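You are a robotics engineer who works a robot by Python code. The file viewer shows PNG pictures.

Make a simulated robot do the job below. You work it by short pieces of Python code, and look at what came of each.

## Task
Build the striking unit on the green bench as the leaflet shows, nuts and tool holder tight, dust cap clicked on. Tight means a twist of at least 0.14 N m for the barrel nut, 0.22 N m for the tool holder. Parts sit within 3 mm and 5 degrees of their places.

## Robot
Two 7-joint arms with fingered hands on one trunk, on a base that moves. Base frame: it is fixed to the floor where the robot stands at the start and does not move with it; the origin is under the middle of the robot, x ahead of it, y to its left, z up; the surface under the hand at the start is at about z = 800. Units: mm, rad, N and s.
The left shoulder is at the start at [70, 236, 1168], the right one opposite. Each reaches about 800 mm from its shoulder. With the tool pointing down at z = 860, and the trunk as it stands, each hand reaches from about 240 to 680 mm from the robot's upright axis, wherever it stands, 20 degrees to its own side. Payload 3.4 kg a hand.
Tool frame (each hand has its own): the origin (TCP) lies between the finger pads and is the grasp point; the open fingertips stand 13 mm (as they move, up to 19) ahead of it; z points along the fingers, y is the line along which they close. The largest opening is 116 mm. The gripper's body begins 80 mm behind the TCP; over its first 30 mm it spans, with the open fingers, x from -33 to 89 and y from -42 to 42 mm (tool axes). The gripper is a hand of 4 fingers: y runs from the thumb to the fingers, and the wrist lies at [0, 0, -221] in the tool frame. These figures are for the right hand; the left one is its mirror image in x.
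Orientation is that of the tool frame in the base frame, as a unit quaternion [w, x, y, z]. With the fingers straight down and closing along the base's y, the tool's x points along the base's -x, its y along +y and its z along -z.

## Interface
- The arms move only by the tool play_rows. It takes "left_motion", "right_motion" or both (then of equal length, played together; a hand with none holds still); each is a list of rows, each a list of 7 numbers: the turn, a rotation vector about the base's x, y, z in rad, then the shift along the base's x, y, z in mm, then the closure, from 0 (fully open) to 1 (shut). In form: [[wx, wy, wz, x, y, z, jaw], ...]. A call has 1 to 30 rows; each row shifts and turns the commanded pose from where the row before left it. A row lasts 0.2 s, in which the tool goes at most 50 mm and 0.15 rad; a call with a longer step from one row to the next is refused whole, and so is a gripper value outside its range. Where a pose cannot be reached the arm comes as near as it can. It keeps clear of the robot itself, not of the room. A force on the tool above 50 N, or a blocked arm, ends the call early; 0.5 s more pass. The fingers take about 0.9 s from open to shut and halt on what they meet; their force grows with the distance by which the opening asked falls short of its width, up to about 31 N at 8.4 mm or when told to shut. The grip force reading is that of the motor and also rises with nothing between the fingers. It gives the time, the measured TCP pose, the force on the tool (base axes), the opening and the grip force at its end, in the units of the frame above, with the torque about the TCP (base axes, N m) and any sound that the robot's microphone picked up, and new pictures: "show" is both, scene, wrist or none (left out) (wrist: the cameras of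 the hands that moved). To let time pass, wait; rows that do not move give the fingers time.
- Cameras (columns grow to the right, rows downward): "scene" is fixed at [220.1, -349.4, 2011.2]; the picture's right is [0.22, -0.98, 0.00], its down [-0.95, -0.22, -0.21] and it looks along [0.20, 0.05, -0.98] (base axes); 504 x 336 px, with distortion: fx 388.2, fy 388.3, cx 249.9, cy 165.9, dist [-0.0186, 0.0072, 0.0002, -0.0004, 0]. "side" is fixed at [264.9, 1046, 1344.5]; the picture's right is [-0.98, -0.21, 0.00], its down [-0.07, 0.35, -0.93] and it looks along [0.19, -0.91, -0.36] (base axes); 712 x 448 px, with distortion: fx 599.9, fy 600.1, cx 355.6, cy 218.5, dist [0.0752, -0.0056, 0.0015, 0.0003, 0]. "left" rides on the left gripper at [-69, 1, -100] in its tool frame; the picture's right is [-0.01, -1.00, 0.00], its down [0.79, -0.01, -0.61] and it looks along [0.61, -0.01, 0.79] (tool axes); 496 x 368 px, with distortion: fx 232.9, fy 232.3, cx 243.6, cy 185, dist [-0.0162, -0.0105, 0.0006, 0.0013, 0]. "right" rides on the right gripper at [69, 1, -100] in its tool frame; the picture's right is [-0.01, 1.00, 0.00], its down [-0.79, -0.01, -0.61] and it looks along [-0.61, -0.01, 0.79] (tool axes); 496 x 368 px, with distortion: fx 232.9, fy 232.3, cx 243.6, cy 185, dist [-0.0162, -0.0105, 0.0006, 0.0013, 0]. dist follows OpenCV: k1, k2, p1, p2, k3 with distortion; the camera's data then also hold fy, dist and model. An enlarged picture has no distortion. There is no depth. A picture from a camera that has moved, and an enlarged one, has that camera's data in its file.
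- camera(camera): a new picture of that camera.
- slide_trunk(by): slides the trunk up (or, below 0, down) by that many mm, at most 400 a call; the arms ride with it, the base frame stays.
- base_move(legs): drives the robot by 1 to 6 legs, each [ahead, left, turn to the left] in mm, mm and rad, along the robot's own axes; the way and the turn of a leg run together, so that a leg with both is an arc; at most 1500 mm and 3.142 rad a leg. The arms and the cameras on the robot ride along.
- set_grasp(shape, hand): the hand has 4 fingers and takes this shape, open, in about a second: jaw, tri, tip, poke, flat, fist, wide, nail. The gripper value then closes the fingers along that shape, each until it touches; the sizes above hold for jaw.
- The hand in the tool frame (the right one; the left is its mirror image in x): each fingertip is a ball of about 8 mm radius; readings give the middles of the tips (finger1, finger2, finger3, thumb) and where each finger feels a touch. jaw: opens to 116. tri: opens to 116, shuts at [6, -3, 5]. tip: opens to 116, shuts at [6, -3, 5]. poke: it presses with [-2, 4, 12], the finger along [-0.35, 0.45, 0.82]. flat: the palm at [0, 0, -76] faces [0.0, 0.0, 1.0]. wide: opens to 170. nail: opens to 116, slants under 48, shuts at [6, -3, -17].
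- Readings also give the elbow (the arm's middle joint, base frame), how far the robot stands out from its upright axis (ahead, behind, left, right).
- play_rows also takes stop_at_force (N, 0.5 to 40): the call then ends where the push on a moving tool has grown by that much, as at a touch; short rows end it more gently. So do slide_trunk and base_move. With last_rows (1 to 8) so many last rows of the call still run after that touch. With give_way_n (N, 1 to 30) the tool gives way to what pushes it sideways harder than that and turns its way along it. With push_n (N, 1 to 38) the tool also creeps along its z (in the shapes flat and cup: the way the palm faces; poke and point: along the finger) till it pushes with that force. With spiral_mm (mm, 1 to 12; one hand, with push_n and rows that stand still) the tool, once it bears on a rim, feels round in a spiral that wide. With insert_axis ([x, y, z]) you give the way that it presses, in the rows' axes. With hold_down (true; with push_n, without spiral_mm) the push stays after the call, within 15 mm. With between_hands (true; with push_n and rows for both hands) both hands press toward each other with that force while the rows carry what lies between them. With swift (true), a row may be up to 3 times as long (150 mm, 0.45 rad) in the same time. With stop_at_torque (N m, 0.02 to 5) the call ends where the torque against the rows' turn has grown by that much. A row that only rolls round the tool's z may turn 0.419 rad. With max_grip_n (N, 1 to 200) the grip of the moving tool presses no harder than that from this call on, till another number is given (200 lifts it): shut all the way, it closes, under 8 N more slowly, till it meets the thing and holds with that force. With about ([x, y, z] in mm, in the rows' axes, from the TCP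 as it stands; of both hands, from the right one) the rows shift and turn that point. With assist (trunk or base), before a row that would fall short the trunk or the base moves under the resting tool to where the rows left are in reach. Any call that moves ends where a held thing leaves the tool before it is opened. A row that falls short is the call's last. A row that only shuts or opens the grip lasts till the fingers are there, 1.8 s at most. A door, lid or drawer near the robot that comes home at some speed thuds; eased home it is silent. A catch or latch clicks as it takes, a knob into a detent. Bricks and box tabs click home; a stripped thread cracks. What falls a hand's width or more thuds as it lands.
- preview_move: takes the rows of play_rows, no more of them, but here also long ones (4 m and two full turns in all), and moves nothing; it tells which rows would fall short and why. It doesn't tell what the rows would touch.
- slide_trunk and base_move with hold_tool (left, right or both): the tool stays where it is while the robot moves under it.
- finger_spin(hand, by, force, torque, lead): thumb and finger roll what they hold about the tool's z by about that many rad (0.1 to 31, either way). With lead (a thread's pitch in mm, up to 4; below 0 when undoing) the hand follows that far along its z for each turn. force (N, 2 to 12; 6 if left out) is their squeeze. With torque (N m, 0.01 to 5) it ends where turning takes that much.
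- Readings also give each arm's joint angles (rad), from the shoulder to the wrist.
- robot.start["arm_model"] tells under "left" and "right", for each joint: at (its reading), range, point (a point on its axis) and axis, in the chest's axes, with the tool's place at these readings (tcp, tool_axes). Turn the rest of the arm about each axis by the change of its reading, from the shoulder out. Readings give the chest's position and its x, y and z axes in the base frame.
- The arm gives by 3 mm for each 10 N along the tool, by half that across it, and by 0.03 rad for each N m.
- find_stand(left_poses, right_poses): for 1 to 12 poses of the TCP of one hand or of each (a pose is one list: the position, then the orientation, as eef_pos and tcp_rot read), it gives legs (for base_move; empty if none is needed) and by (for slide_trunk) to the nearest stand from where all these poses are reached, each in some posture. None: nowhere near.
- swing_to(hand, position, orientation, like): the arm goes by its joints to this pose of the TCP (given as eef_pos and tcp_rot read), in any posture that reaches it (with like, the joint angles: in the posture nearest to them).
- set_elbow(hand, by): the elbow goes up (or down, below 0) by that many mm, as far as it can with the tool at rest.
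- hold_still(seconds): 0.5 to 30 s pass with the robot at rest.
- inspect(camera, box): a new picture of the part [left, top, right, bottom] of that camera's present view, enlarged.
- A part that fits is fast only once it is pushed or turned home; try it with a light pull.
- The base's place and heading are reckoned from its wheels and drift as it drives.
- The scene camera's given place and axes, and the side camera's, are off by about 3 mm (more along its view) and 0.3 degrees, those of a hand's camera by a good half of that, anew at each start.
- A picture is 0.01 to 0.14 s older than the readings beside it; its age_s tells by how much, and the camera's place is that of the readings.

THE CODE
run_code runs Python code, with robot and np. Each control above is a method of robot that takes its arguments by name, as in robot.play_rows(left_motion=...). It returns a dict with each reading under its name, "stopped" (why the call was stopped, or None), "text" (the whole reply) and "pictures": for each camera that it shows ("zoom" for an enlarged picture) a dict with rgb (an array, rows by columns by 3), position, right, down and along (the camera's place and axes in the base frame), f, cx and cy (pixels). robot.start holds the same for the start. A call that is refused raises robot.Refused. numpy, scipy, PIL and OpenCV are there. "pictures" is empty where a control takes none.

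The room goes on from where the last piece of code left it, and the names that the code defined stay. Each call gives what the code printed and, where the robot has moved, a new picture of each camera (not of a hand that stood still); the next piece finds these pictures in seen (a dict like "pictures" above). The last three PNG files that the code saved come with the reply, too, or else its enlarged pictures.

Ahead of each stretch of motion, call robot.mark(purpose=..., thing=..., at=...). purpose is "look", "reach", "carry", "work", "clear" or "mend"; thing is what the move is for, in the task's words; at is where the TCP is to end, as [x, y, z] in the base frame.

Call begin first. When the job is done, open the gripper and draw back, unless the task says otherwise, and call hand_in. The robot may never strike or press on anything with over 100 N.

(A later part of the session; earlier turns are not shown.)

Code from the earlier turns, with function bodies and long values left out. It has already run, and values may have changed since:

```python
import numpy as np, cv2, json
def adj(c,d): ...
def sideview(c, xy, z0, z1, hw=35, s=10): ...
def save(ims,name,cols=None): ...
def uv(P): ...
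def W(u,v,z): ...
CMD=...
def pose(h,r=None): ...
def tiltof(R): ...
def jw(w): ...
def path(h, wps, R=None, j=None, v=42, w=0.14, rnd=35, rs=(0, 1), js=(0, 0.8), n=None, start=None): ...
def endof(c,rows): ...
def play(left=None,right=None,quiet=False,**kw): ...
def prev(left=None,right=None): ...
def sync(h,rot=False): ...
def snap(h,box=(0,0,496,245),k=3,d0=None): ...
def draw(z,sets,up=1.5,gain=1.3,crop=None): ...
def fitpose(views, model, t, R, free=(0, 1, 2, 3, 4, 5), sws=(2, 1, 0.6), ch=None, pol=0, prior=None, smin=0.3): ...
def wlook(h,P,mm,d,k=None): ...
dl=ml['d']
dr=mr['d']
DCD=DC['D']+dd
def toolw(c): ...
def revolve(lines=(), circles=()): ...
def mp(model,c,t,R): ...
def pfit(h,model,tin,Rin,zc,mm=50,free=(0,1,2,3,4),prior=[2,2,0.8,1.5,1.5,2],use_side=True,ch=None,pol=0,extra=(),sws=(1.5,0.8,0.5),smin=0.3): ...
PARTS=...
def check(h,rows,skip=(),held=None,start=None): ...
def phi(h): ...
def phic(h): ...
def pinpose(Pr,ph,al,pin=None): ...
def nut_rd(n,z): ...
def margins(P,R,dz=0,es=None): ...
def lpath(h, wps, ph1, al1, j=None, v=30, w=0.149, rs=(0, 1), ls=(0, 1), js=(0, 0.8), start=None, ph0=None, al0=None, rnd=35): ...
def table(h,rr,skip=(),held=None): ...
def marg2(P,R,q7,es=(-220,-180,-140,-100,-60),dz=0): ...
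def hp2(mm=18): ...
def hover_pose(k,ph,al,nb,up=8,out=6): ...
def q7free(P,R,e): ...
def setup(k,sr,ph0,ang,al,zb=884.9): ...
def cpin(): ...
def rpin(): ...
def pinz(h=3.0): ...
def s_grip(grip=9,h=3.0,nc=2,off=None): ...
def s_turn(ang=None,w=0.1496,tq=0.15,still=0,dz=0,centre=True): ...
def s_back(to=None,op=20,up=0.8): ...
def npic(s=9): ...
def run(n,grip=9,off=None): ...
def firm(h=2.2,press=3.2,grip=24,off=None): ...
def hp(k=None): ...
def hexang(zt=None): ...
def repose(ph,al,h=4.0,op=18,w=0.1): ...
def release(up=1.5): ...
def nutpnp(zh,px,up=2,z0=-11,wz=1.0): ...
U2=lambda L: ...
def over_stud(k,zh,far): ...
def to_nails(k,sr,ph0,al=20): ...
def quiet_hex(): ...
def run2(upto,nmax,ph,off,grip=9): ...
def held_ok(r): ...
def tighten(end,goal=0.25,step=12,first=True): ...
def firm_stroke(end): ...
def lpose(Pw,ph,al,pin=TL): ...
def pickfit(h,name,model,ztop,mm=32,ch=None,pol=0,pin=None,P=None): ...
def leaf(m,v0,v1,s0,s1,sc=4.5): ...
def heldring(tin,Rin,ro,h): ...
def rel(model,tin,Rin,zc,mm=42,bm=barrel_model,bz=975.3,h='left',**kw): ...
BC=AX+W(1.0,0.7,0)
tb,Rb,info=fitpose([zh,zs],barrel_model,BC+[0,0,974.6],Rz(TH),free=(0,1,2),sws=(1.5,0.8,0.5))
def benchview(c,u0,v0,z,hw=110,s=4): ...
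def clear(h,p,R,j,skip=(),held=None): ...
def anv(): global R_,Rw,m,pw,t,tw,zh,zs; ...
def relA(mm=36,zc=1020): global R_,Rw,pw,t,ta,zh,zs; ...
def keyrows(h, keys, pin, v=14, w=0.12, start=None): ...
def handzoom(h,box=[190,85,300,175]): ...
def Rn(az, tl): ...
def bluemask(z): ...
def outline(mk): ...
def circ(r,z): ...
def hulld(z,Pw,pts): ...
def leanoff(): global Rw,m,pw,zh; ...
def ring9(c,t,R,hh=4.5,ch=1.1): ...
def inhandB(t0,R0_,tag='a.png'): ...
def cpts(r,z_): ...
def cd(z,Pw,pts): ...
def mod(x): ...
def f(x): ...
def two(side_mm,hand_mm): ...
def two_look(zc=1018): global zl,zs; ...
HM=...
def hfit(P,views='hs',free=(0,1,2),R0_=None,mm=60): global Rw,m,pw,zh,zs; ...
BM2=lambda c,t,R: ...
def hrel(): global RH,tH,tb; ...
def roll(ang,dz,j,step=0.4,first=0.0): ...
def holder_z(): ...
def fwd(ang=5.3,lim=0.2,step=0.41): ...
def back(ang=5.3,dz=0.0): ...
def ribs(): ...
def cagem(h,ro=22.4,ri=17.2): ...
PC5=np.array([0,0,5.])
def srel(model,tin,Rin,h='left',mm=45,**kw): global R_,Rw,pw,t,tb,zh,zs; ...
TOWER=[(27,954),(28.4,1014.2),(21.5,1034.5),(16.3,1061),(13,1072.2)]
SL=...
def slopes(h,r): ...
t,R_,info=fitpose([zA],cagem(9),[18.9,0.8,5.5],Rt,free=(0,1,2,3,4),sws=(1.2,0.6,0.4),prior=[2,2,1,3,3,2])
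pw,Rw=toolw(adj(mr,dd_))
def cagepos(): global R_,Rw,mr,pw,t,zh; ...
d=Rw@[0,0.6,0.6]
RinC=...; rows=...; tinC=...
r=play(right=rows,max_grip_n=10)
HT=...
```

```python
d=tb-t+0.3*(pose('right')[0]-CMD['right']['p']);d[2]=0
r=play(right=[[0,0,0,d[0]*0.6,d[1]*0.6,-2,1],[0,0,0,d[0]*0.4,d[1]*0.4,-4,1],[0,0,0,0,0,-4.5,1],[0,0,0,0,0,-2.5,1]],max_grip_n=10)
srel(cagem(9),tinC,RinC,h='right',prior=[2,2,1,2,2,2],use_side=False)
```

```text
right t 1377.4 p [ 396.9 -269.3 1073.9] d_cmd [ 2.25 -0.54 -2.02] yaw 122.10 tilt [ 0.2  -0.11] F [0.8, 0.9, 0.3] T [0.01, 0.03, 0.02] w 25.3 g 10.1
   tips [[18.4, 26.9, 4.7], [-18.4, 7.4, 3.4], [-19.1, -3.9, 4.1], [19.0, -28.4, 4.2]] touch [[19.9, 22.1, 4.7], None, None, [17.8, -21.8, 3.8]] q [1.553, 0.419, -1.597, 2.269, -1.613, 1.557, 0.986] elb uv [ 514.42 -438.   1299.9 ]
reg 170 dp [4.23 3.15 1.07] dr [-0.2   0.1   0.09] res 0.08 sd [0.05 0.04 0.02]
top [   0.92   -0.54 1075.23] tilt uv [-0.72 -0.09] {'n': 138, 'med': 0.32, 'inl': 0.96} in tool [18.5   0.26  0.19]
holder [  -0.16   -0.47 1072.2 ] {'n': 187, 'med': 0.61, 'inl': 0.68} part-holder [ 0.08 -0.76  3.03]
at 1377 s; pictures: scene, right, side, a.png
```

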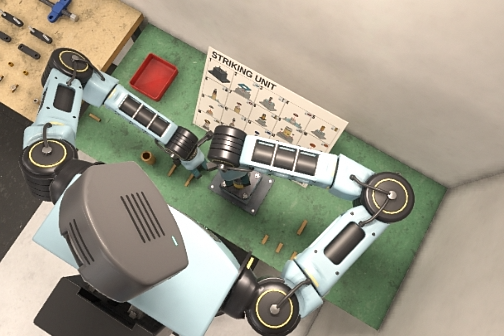

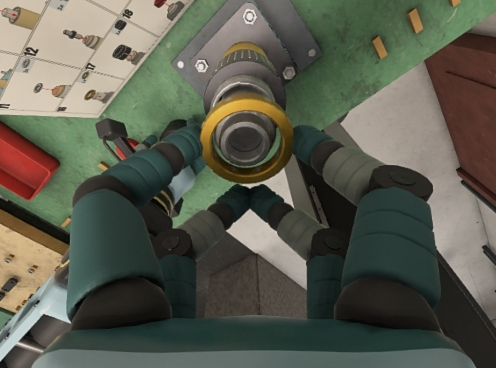

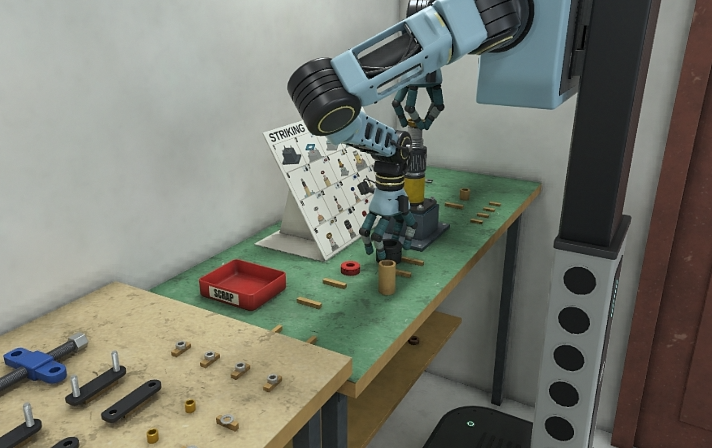

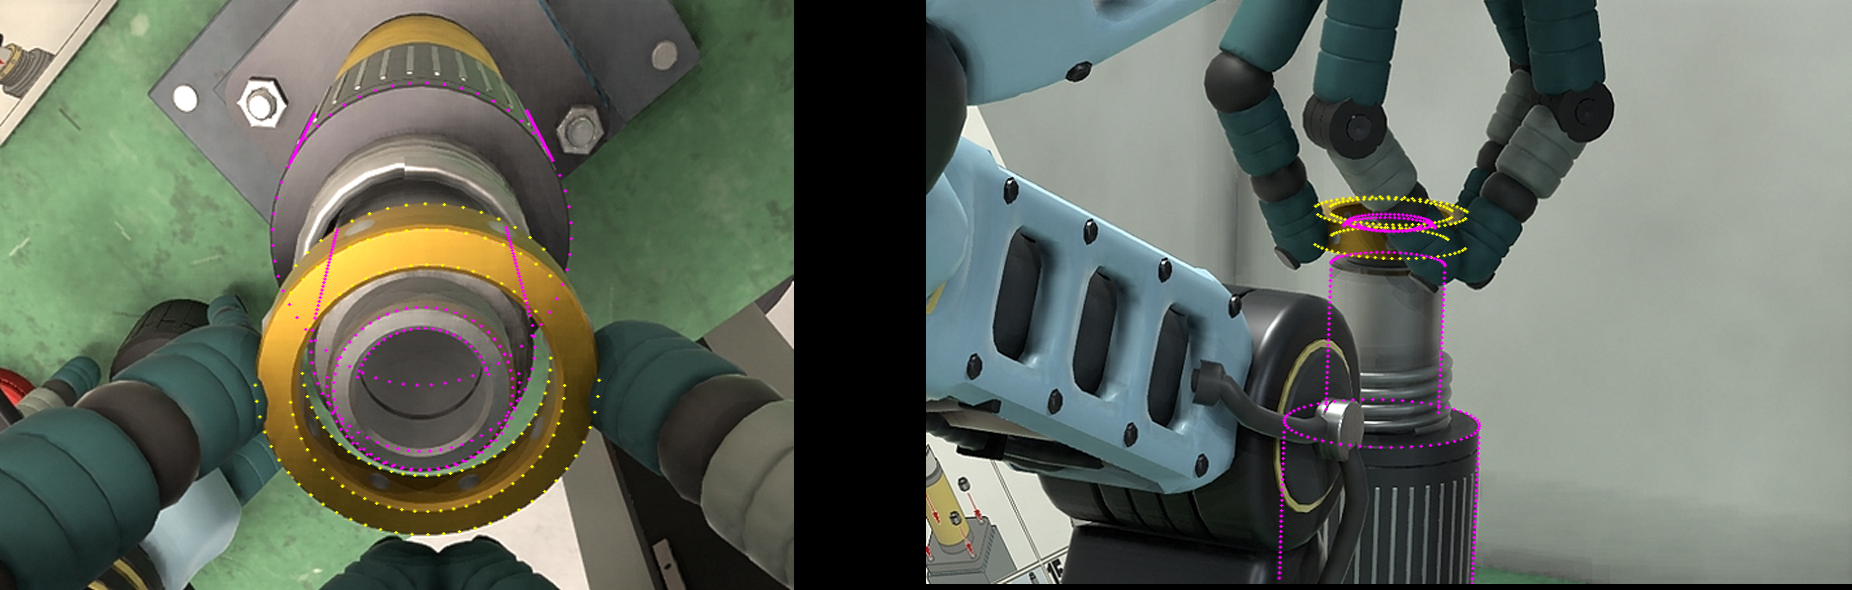

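```python
d=W(0,0.7,0)
rows=[[0,0,0,d[0],d[1],-2,1]]+[[0,0,0,0,0,-2,1]]*3+[[0,0,0,0,0,-4.5,1]]*4+[[0,0,0,0,0,-2,1]]*2+[[0,0,0,0,0,-1.2,1]]*2
r=play(right=rows,max_grip_n=10,stop_at_force=3)
if r['stopped']: sync('right')
t,R_,zh,zs,pw,Rw=pfit('right',cagem(9),tinC,RinC,1040,mm=42,prior=[2,2,1,2,2,2],use_side=False)
save([draw(zh,[mp(cagem(9),zh,t,R_)],up=1.6),sideview(zs,BC[:2],1005,1075,hw=40,s=10)],'a.png')
```

```text
right t 1380.2 p [ 396.7 -268.  1041.6] d_cmd [ 1.83  0.09 -1.92] yaw 122.10 tilt [ 0.36 -0.07] F [0.1, 0.4, 0.5] T [0.02, 0.03, 0.01] w 25.3 g 10.2
   tips [[18.4, 26.9, 4.7], [-18.4, 7.4, 3.4], [-19.1, -3.9, 4.1], [19.0, -28.4, 4.2]] touch [[19.2, 21.5, 4.7], None, None, [18.1, -22.5, 4.0]] q [1.503, 0.414, -1.672, 2.258, -1.709, 1.511, 0.986] elb uv [ 513.67 -434.35 1285.6 ]
reg 155 dp [5.22 2.21 0.84] dr [-0.11  0.06  0.19] res 0.09 sd [0.06 0.04 0.02]
top [   1.21   -0.28 1046.48] tilt uv [-2.59 -2.52] {'n': 89, 'med': 0.61, 'inl': 0.65} in tool [19.27  0.08 -2.16]
at 1380 s; pictures: scene, right, side, a.png
```

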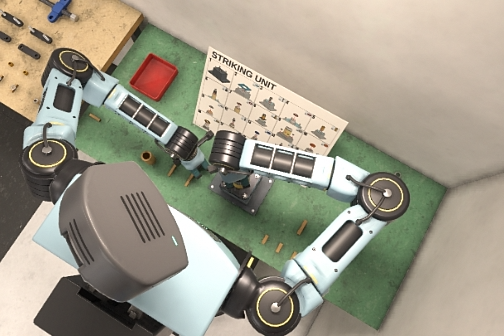

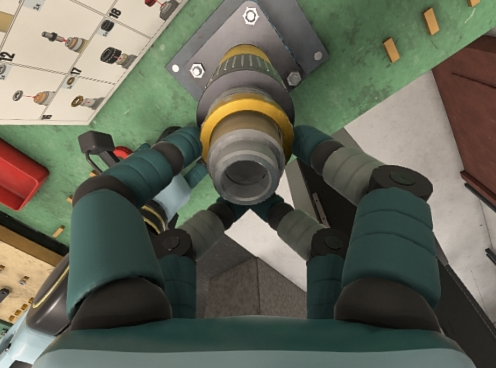

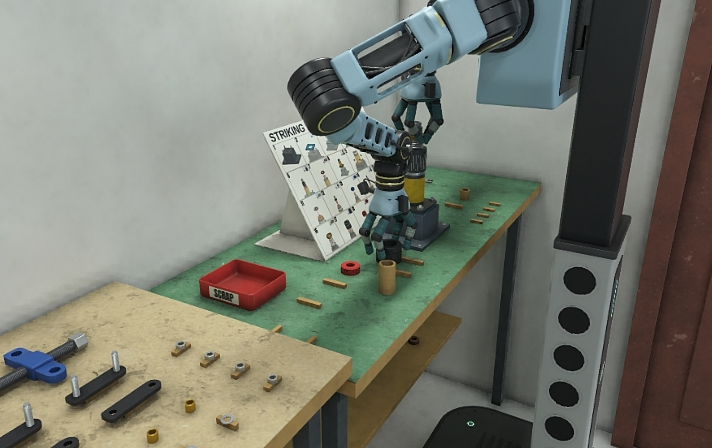

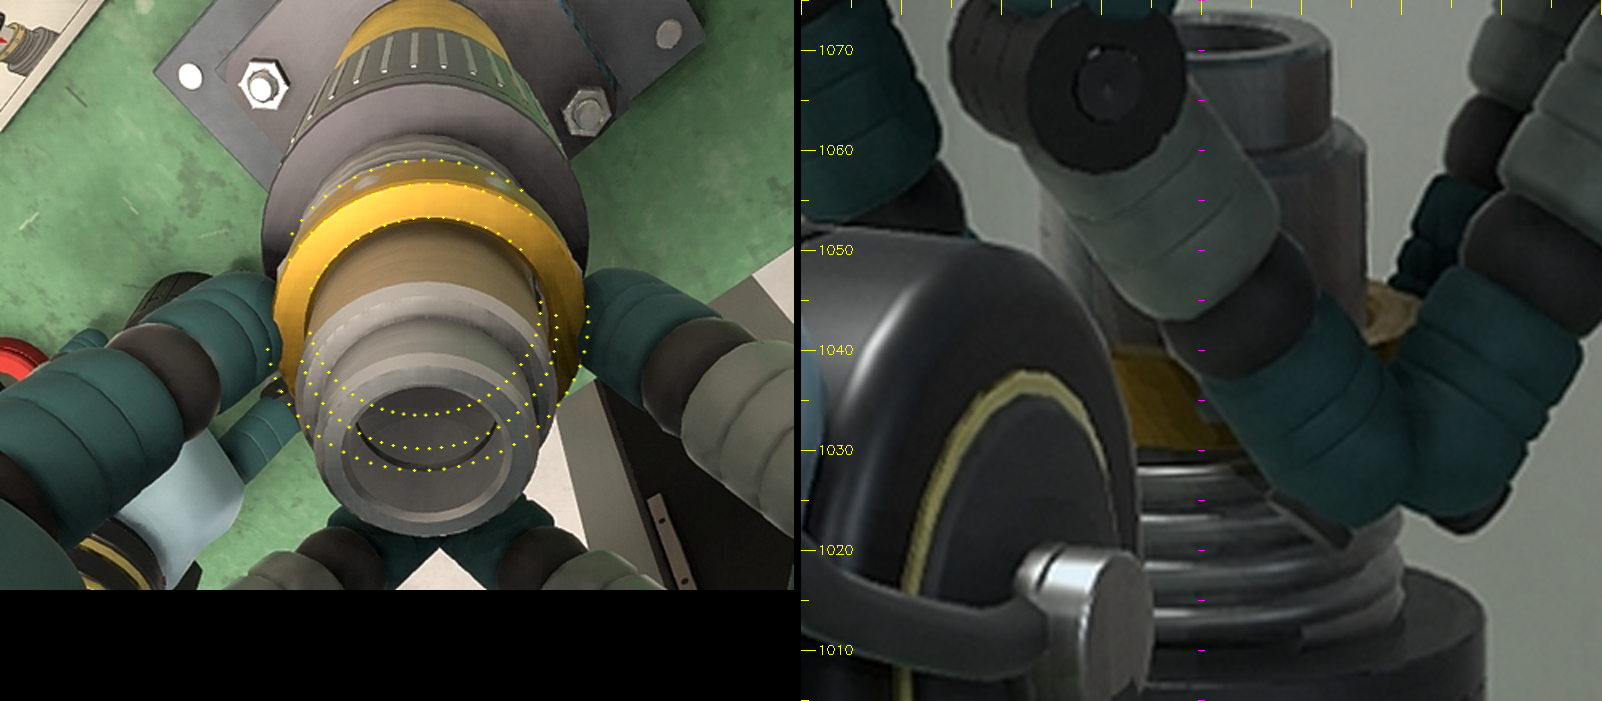

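```python
zs=wlook('side',BC+[0,0,1040],60,DCD)
zh=wlook('right',BC+[0,0,1040],60,dr)
save([zs['rgb'],zh['rgb']],'a.png')
print(pose('right'),pose('left'))
```

```text
(array([ 396.7, -268. , 1041.6]), array([[ 0.53, -0.85,  0.01],
       [-0.85, -0.53, -0.  ],
       [ 0.  , -0.  , -1.  ]])) (array([ 436.9, -124.9,  833.2]), array([[-0.8 ,  0.59,  0.  ],
       [ 0.59,  0.8 , -0.  ],
       [-0.  , -0.  , -1.  ]]))
at 1380 s; pictures: a.png
```

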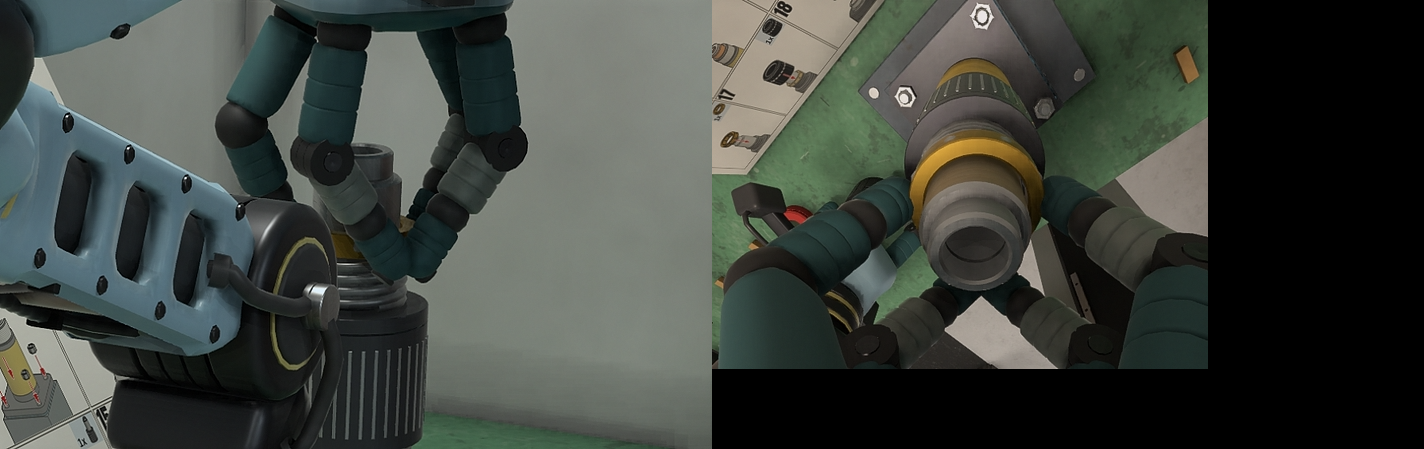

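```python
TOWER[:]=[(27,954),(28.4,1014.2),(21.5,1034.5),(22.5,1043.5),(16.3,1061),(13,1072.2)]
c0=CMD['right']
ropen=[[0,0,0,0,0,0,jw(56)]]
c1=endof(c0,ropen)
p=c1['p']
print(uv(p),phic('right'))
goal=W(500,-390,960)
for wps in ([p+[0,0,62],p+W(25,-95,55),goal],[p+[0,0,70],p+W(25,-110,60),goal],[p+[0,0,70],W(505,-300,1110),W(505,-390,1060)]):
    rows=lpath('right',wps,140,0,j=jw(56),start=c1,v=32,rnd=25)
    print([uv(w) for w in wps]);check('right',rows,start=c1)
```

```text
[ 457.85 -134.79 1043.52] 139.99999999999994
[array([ 457.85, -134.79, 1105.52]), array([ 482.85, -229.79, 1098.52]), array([ 500., -390.,  960.])]
right 13 rows; nearest [('tower', (4.8, 1)), ('leaflet', (101.7, 13)), ('astand', (123.0, 13)), ('strips', (140.3, 13))] wrist dist 249 300
[array([ 457.85, -134.79, 1113.52]), array([ 482.85, -244.79, 1103.52]), array([ 500., -390.,  960.])]
right 13 rows; nearest [('tower', (4.9, 1)), ('leaflet', (101.7, 13)), ('astand', (123.0, 13)), ('strips', (140.3, 13))] wrist dist 246 300
[array([ 457.85, -134.79, 1113.52]), array([ 505., -300., 1110.]), array([ 505., -390., 1060.])]
right 12 rows; nearest [('tower', (4.9, 1)), ('leaflet', (143.5, 12)), ('studs', (147.0, 1)), ('base', (156.7, 1))] wrist dist 254 300
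at 1380 s; pictures: none, as the robot has not moved
```

```python
goal=W(505,-385,1085)
rows=lpath('right',[p+[0,0,68],W(500,-270,1108),goal],105,0,j=jw(56),start=c1,v=32,rnd=22,rs=(0.3,1))
check('right',rows,start=c1)
pv=robot.preview_move(right_motion=ropen+rows);print(pv['text'][:400])
```

```text
right 12 rows; nearest [('tower', (4.8, 1)), ('studs', (146.7, 1)), ('leaflet', (153.1, 10)), ('base', (156.4, 1))] wrist dist 252 300
every row is in reach
right fingertips at the last pose, as now bent (base frame): [[337.0, -538.0, 1078.0], [359.0, -502.0, 1079.0], [370.0, -502.0, 1079.0], [392.0, -541.0, 1079.0]]
at 1380 s; pictures: scene, side
```

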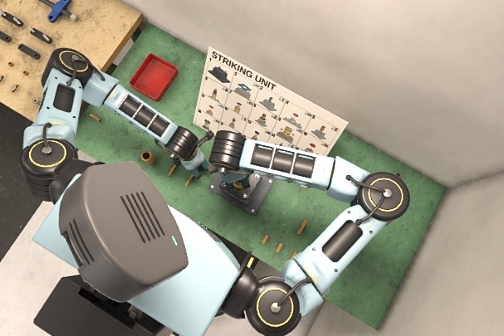

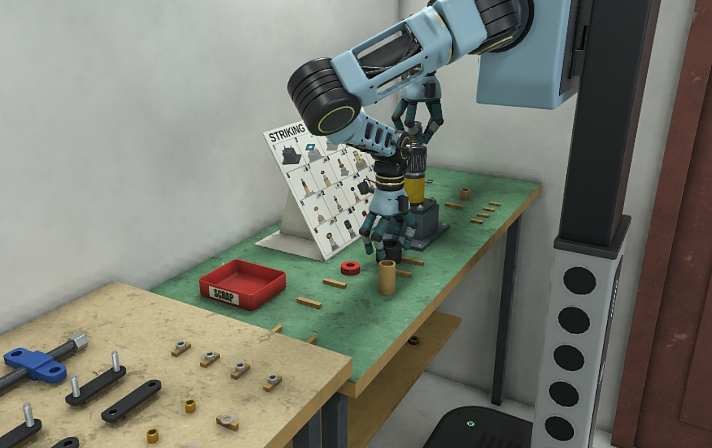

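```python
robot.mark(purpose='clear',thing='cage',at=[float(a) for a in goal])
r=play(right=ropen)
r=play(right=rows)
zs=wlook('side',BC+[0,0,1040],45,DCD)
zh=wlook('right',BC+[0,0,1040],45,dr)
save([zs['rgb'],zh['rgb']],'a.png')
```

```text
left_mean force: [0.18, 0.35, -0.12]
right_mean force: [0.08, 0.2, -0.17]
right t 1381.4 p [ 396.9 -268.1 1041.2] d_cmd [ 2.03 -0.01 -2.32] yaw 122.10 tilt [ 0.4  -0.22] F [0.0, 0.6, 0.2] T [0.01, 0.04, 0.0] w 56.3 g 0.1
   tips [[18.9, 37.3, 4.6], [-19.0, 35.5, 4.4], [-19.1, -35.8, 4.9], [19.4, -35.9, 5.1]] touch None q [1.503, 0.414, -1.674, 2.257, -1.71, 1.511, 0.986] elb uv [ 513.67 -434.35 1285.6 ]
right t 1385.3 p [ 366.  -522.7 1082.7] d_cmd [ 2.59 -1.94 -2.3 ] yaw 87.08 tilt [ 0.4  -0.09] F [0.0, -0.1, -0.1] T [-0.03, -0.04, 0.0] w 56.2 g 0.1
   tips [[19.0, 36.1, 5.0], [-19.0, 35.5, 4.4], [-19.1, -35.8, 4.9], [19.4, -35.9, 5.1]] touch None q [1.482, 1.47, -1.489, 2.438, -1.59, 1.567, 0.714] elb uv [ 307.69 -620.6  1305.7 ]
at 1385 s; pictures: scene, right, side, a.png
```

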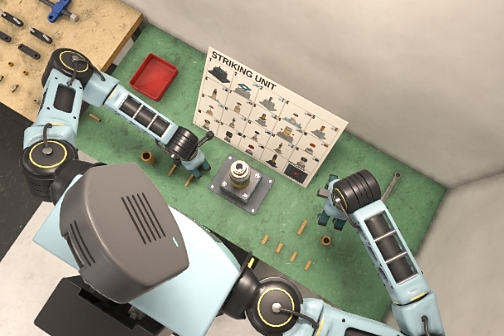

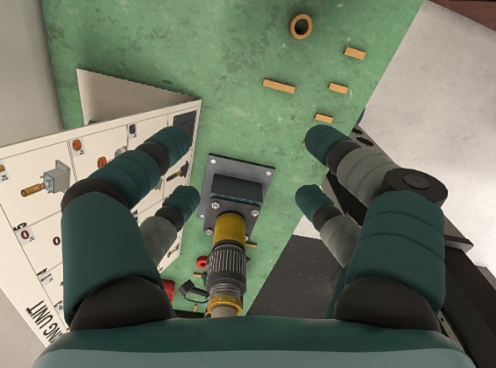

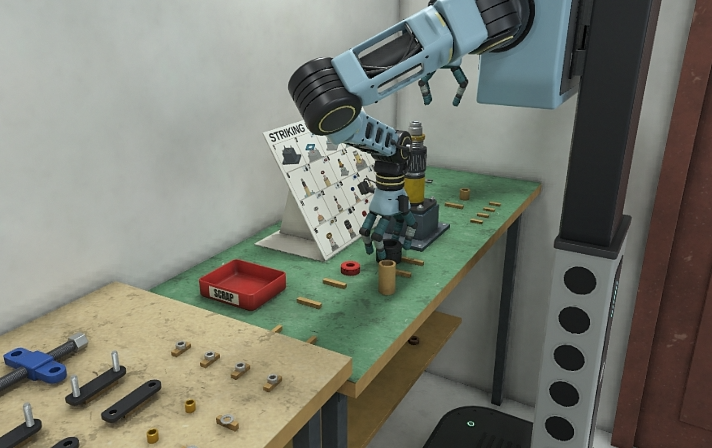

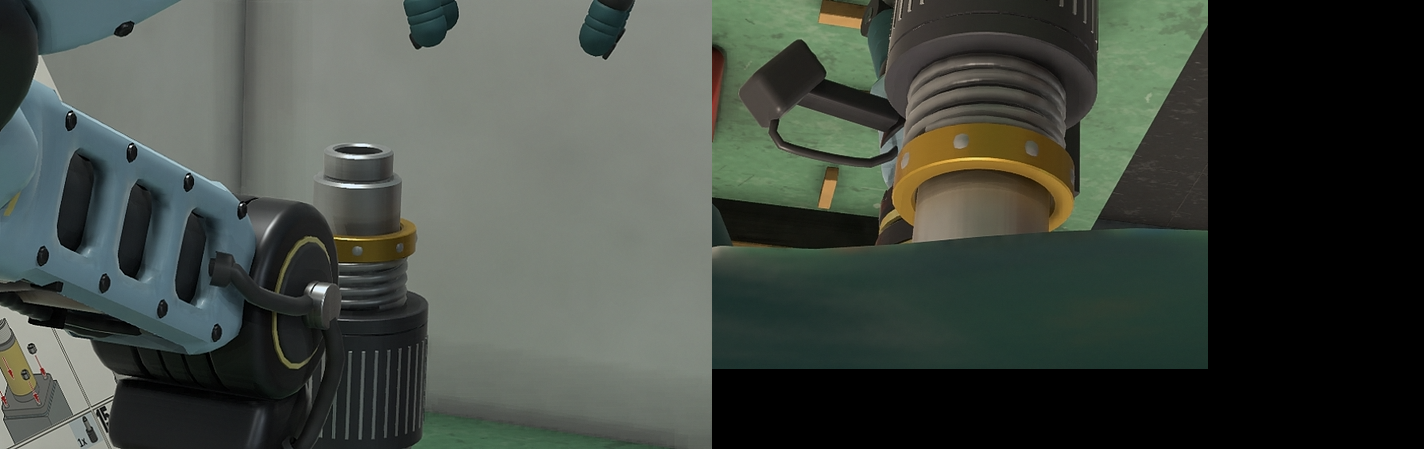

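```python
m=snap('right',(0,0,496,245),d0=dr);print('d' in m)
zh=wlook('right',BC+[0,0,1030],45,m.get('d',dr));zs=wlook('side',BC+[0,0,1040],45,DCD)
tc,Rc,info=fitpose([zh,zs],cagem(9),BC+[0,0,1043.3],np.eye(3),free=(0,1,2,3,4),sws=(1.5,0.8,0.5))
print('cage',uv(tc-BC),tiltof(Rc),info)
tb,Rb,info=fitpose([zh,zs],HT,BC+[0,0,1072.2],np.eye(3),free=(0,1),sws=(1.5,0.8,0.5));print('holder',uv(tb-BC),info)
save([draw(zh,[mp(cagem(9),zh,tc,Rc),mp(HM,zh,tb,Rb)],up=1.6),draw(zs,[mp(cagem(9),zs,tc,Rc),mp(HM,zs,tb,Rb)],up=1.3)],'b.png')
t,off=pickfit('left','sleeve',SL,842.2,pin=PC5,mm=42)
```

```text
reg 261 dp [5.03 2.56 0.53] dr [-0.08  0.13  0.03] res 0.07 sd [0.04 0.02 0.01]
True
cage [  -0.05   -0.59 1042.92] [-0.15 -0.14] {'n': 138, 'med': 0.27, 'inl': 0.95}
holder [  -0.16   -0.38 1072.2 ] {'n': 143, 'med': 0.56, 'inl': 0.77}
reg 24 dp [-1.94  3.56  0.45] dr [0.08 0.03 0.04] res 0.26 sd [0.11 0.15 0.1 ]
part uv [454.61  16.46 842.2 ] {'n': 148, 'med': 0.54, 'inl': 0.74} pw-read [1.41 1.74 2.71]
part-pin uv [-0.22 -0.16 11.79]
at 1385 s; pictures: b.png, a.png
```

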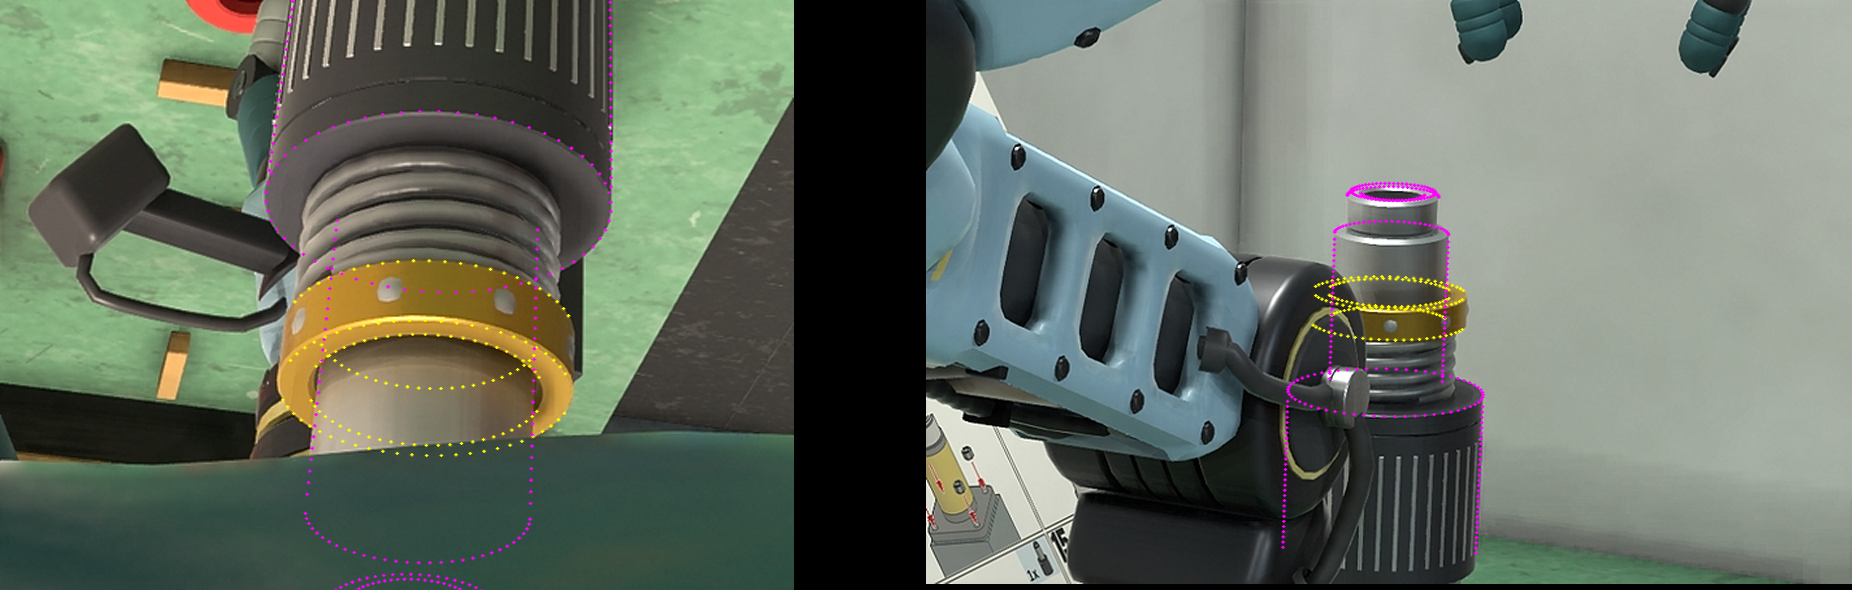

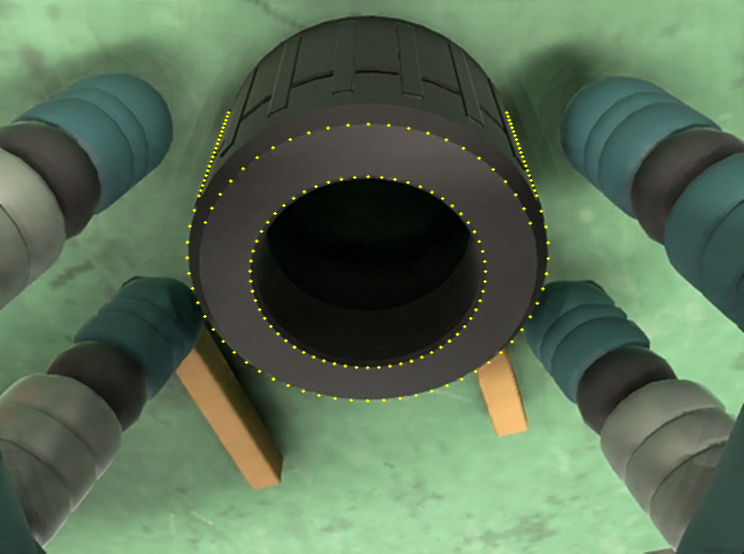

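```python
robot.mark(purpose='reach',thing='sleeve',at=[float(a) for a in pose('left')[0]])
r=play(left=[[0,0,0,0,0,0,1]]*4,max_grip_n=12)
print(r['text'][:900])
```

```text
left_mean force: [-0.04, -0.13, 0.21]
right_mean force: [-0.04, 0.12, -0.18]
left t 1386.9 p [ 436.8 -124.7  832.7] d_cmd [-0.89  0.28  1.54] yaw -36.47 tilt [ 0.07 -0.14] F [-0.6, 1.5, 0.0] T [0.01, -0.02, -0.01] w 38.7 g 12.2
   tips [[-19.5, 26.0, 3.7], [18.1, 26.2, 4.3], [18.4, -26.4, 3.9], [-19.3, -26.1, 4.0]] touch [[-15.2, 22.3, 6.2], [15.9, 22.2, 6.2], [17.0, -22.5, 4.5], [-17.1, -20.5, 4.5]] q [1.072, 0.742, -1.988, 2.087, -2.327, 1.164, -0.311] elb uv [ 434.59  286.19 1193.1 ]
clock: 1386.9
left_eef_pos: [436.8, -124.7, 832.7]
left_tcp_rot: [0.001, 0.313, 0.95, -0.001]
left_wrist_force: [-0.6, 1.5, 0.0]
left_mean force: [-0.04, -0.13, 0.21]
left_wrist_torque: [0.01, -0.02, -0.01]
left_width: 38.7
left_grasp_force: 12.2
left_shape: jaw
left_fingertips: [[-19.5, 26.0, 3.7], [18.1, 26.2, 4.3], [18.4, -26.4, 3.9], [-19.3, -26.1, 4.0]]
left_touch: [[-15.2, 22.3, 6.2], [15.9, 22.2, 6.2], [17.0, -22.5, 4.5], [-17.1, -20.5, 4.5]]
left_joint angles: [1.072, 0.742, -1.988, 2.087, -2.327, 1.164, -0.311]
left_elbow: [501.2, 139.9, 1193.1]
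right_eef_pos: [366.3, -522.6, 1082.9]
right_tcp_rot: [0.002, -0.689, 0.725, -0.003]
right_wrist_force: [-0.5, 0.0, -0.4]
right_mean force: [-0.04, 0.12, -0.18]
right_wrist_torque: [-0.01, 0.02, 0.0]
right_width: 56.2
right_grasp_force: 0.1
right_shape: tip
right_fingertips: [[19.0, 36.1, 5.0], [-19.0, 35.5, 4.4], [-19.1, -35.8, 4.9], [1
at 1387 s; pictures: scene, left, side
```

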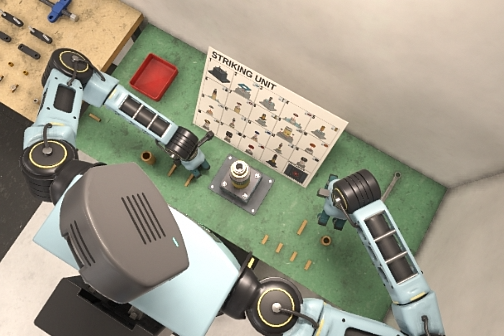

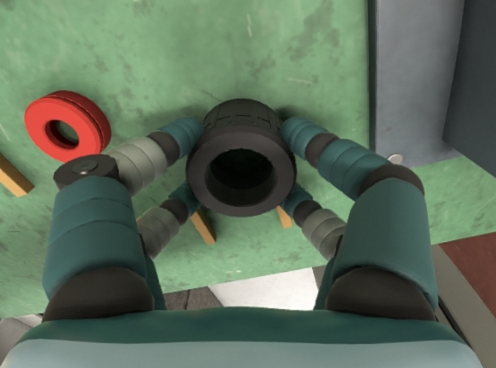

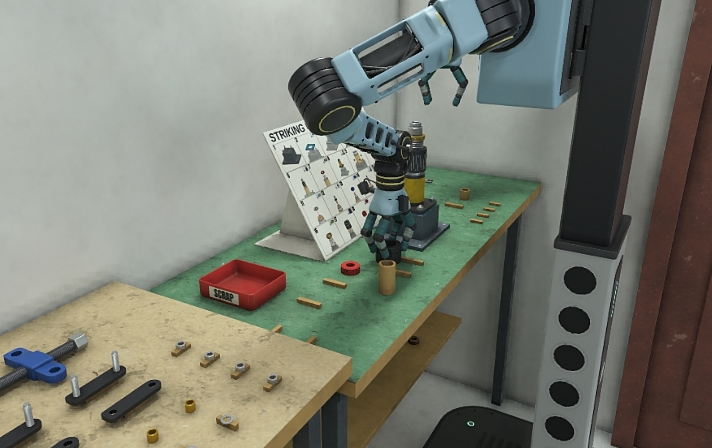

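```python
PARTS.pop('sleeve',None)
m=snap('left',(0,0,496,245),d0=dl);pw,Rw=toolw(adj(m,m['d']))
zh=wlook('left',t,42,m['d']);t,R_,info=fitpose([zh],SL,t,np.eye(3),free=(0,1),sws=(1.5,0.8,0.5))
tinS=Rw.T@(t-pw);RinS=Rw.T@R_;print(tinS,info)
heldS=np.vstack([heldring(tinS+[0,0,dz],RinS,27.7,13) for dz in(0,13,27)])
p=CMD['left']['p']
pg,Rg=lpose(BC+W(-0.1,-0.5,0)+[0,0,1072.2+40+9],-20,0,pin=tinS)
print(uv(p),uv(pg))
c1=dict(CMD['left']);c1['j']=jw(38.7)
for wps in ([p+[0,0,45],W(485,-10,1000),W(490,-55,pg[2]+8),pg],[p+[0,0,45],W(490,0,1000),W(492,-60,pg[2]+10),pg]):
    rows=lpath('left',wps,-20,0,j=1,ph0=phic('left')-360,v=28,rnd=40)
    check('left',[r_[:6]+[jw(38.7)] for r_ in rows],held=heldS,start=c1)
```

```text
reg 32 dp [-1.98  3.5   0.56] dr [0.08 0.03 0.05] res 0.24 sd [0.09 0.07 0.07]
[ 0.26  0.64 -6.77] {'n': 133, 'med': 0.5, 'inl': 0.77}
[454.95  14.57 831.16] [ 473.76 -146.75 1112.1 ]
left 15 rows; nearest [('strips', (0.2, 1)), ('bench', (4.2, 1)), ('tower', (9.9, 14)), ('base', (42.5, 1))] wrist dist 282 352
left 16 rows; nearest [('strips', (0.2, 1)), ('bench', (3.8, 1)), ('tower', (10.2, 15)), ('base', (42.3, 1))] wrist dist 283 352
at 1387 s; pictures: 3973_zoom.png, 3974_zoom.png, 3976_zoom.png
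```

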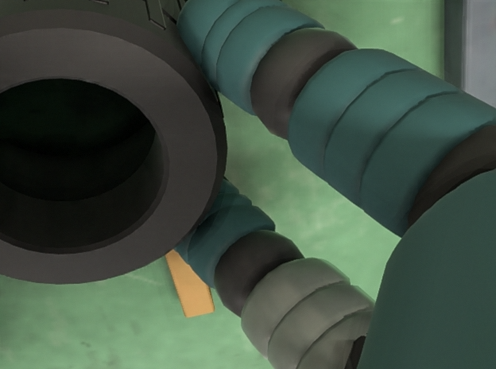

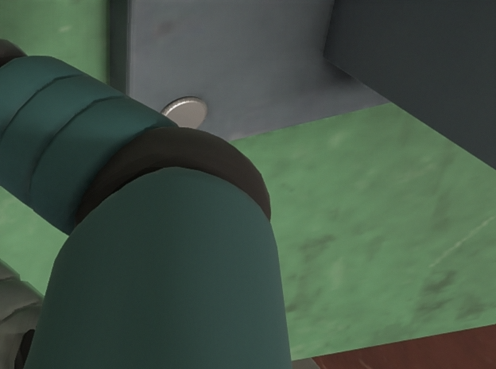

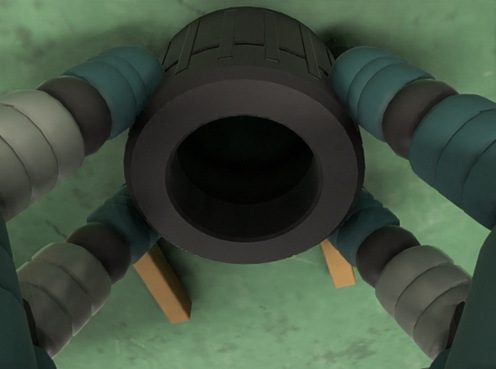

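```python
rows=lpath('left',[p+[0,0,70],W(482,-10,1000),W(488,-55,pg[2]+8),pg],-20,0,j=1,ph0=phic('left')-360,v=27,rnd=40)
check('left',[r_[:6]+[jw(38.7)] for r_ in rows],held=heldS,start=c1)
print(np.round(np.array(rows)[:3,3:6],1))
pv=robot.preview_move(left_motion=rows);print(pv['text'][:200])
if 'every row' in pv['text']:
    robot.mark(purpose='carry',thing='sleeve',at=[float(a) for a in pg])
    r=play(left=rows,max_grip_n=12)
    if not r['stopped']: srel(SL,tinS,RinS,'left',mm=50)
```

```text
left 16 rows; nearest [('strips', (0.2, 1)), ('bench', (3.8, 1)), ('tower', (9.9, 15)), ('base', (42.3, 1))] wrist dist 280 352
[[ 0.   0.  11.2]
 [ 0.1 -0.1 25.9]
 [ 1.2 -2.  25.8]]
every row is in reach
left fingertips at the last pose, as now bent (base frame): [[437.0, -274.0, 1109.0], [407.0, -251.0, 1109.0], [375.0, -294.0, 1109.0], [406.0, -316.0, 1110.0]]
left t 1390.8 p [ 406.9 -285.  1115.7] d_cmd [ 0.53 -0.66  3.6 ] yaw -36.47 tilt [ 0.07 -0.14] F [-0.8, 0.1, -0.7] T [-0.02, 0.0, 0.0] w 38.4 g 12.0
   tips [[-19.1, 24.3, 5.0], [18.1, 26.2, 4.3], [18.4, -26.4, 3.9], [-19.3, -26.1, 4.0]] touch [[-16.4, 22.6, 4.7], [15.7, 22.5, 4.1], [16.5, -22.1, 4.9], [-17.1, -21.0, 3.8]] q [1.587, 0.22, -1.477, 2.058, -1.517, 1.648, -0.059] elb uv [ 522.29  153.42 1309.6 ]
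reg 316 dp [-2.15  3.06  0.28] dr [0.03 0.11 0.2 ] res 0.09 sd [0.05 0.03 0.02]
top [  -0.01   -0.9  1123.96] tilt uv [-0.24  0.61] {'n': 200, 'med': 0.42, 'inl': 0.8} in tool [ 0.15  0.64 -6.62]
holder [   0.11    0.04 1072.2 ] {'n': 139, 'med': 0.64, 'inl': 0.8} part-holder [-1.12 -1.64 51.76]
at 1391 s; pictures: scene, left, side, a.png
```

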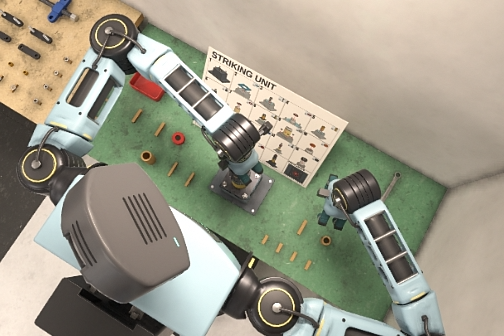

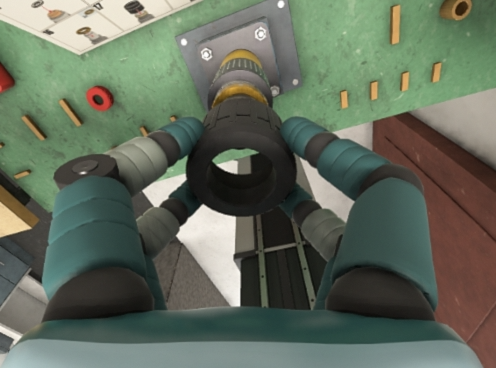

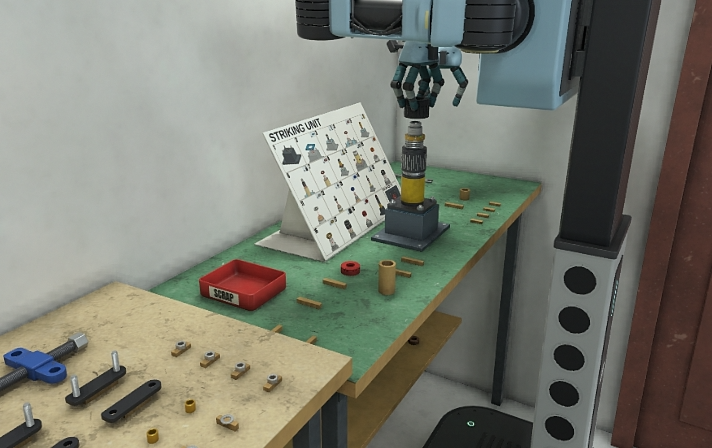

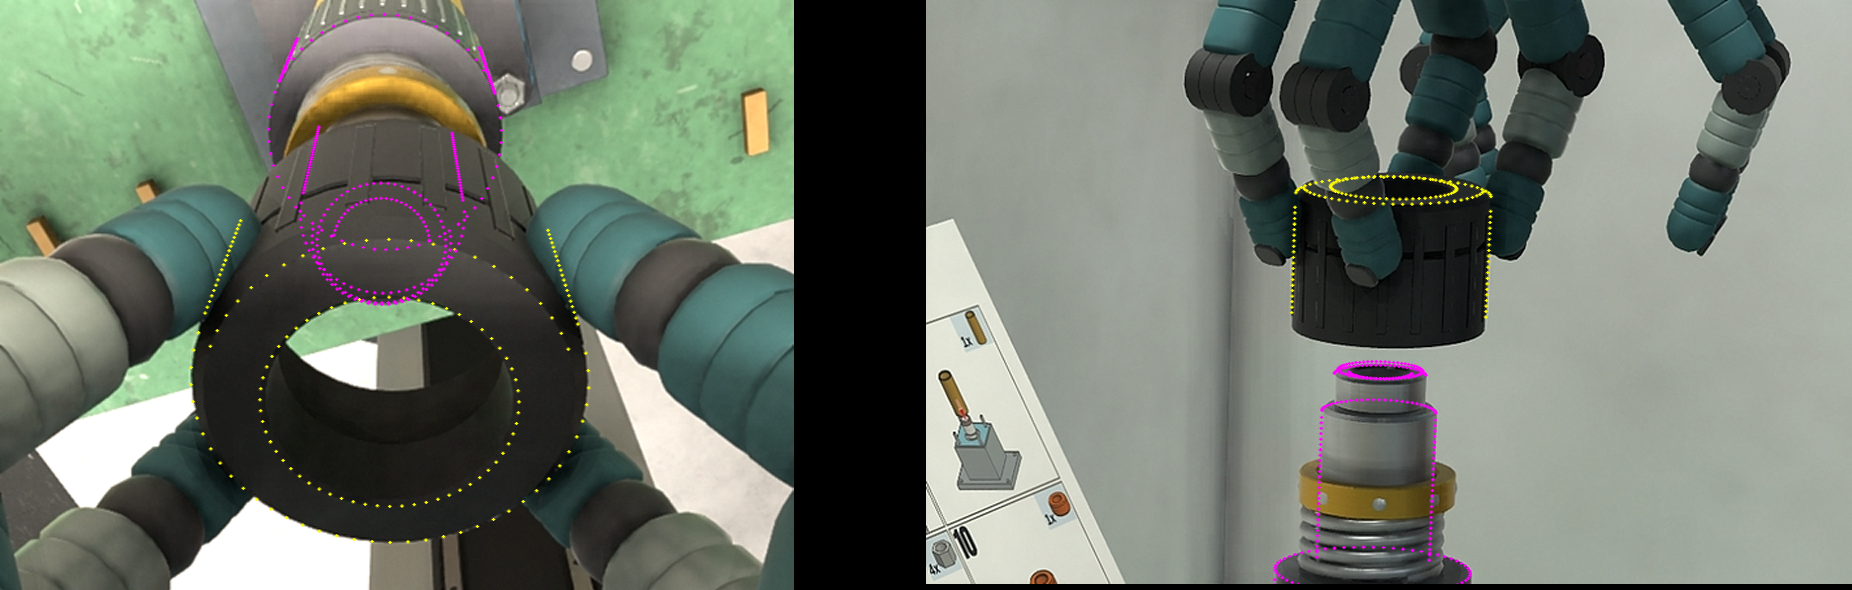

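```python
d=W(1.0,1.5,-37)
robot.mark(purpose='carry',thing='sleeve',at=[float(a) for a in pose('left')[0]+d])
rows=path('left',[CMD['left']['p']+W(1.0,1.5,-14),CMD['left']['p']+d],v=11,rnd=8)
print(len(rows))
r=play(left=rows,max_grip_n=12)
srel(SL,tinS,RinS,'left',mm=50)
```

```text
5
left t 1392.2 p [ 407.9 -283.4 1076.6] d_cmd [ 0.12 -0.18  1.5 ] yaw -36.47 tilt [ 0.11 -0.04] F [0.0, 0.2, -0.9] T [0.03, -0.01, -0.02] w 38.4 g 11.8
   tips [[-19.1, 24.3, 5.0], [18.1, 26.2, 4.3], [18.4, -26.4, 3.9], [-19.3, -26.1, 4.0]] touch [[-15.8, 21.9, 5.5], [16.3, 22.1, 3.4], [15.8, -22.4, 5.1], [-17.6, -21.1, 3.8]] q [1.529, 0.232, -1.56, 2.065, -1.609, 1.588, -0.07] elb uv [ 520.47  157.14 1294.4 ]
reg 265 dp [-1.5   4.19 -1.27] dr [0.01 0.04 0.27] res 0.11 sd [0.06 0.03 0.02]
top [   1.89    0.84 1085.79] tilt uv [-0.26  0.46] {'n': 208, 'med': 0.38, 'inl': 0.75} in tool [ 0.18  0.67 -6.6 ]
holder [  -0.22   -0.62 1072.2 ] {'n': 155, 'med': 0.55, 'inl': 0.76} part-holder [ 1.1   0.76 13.59]
at 1392 s; pictures: scene, left, side, a.png
```

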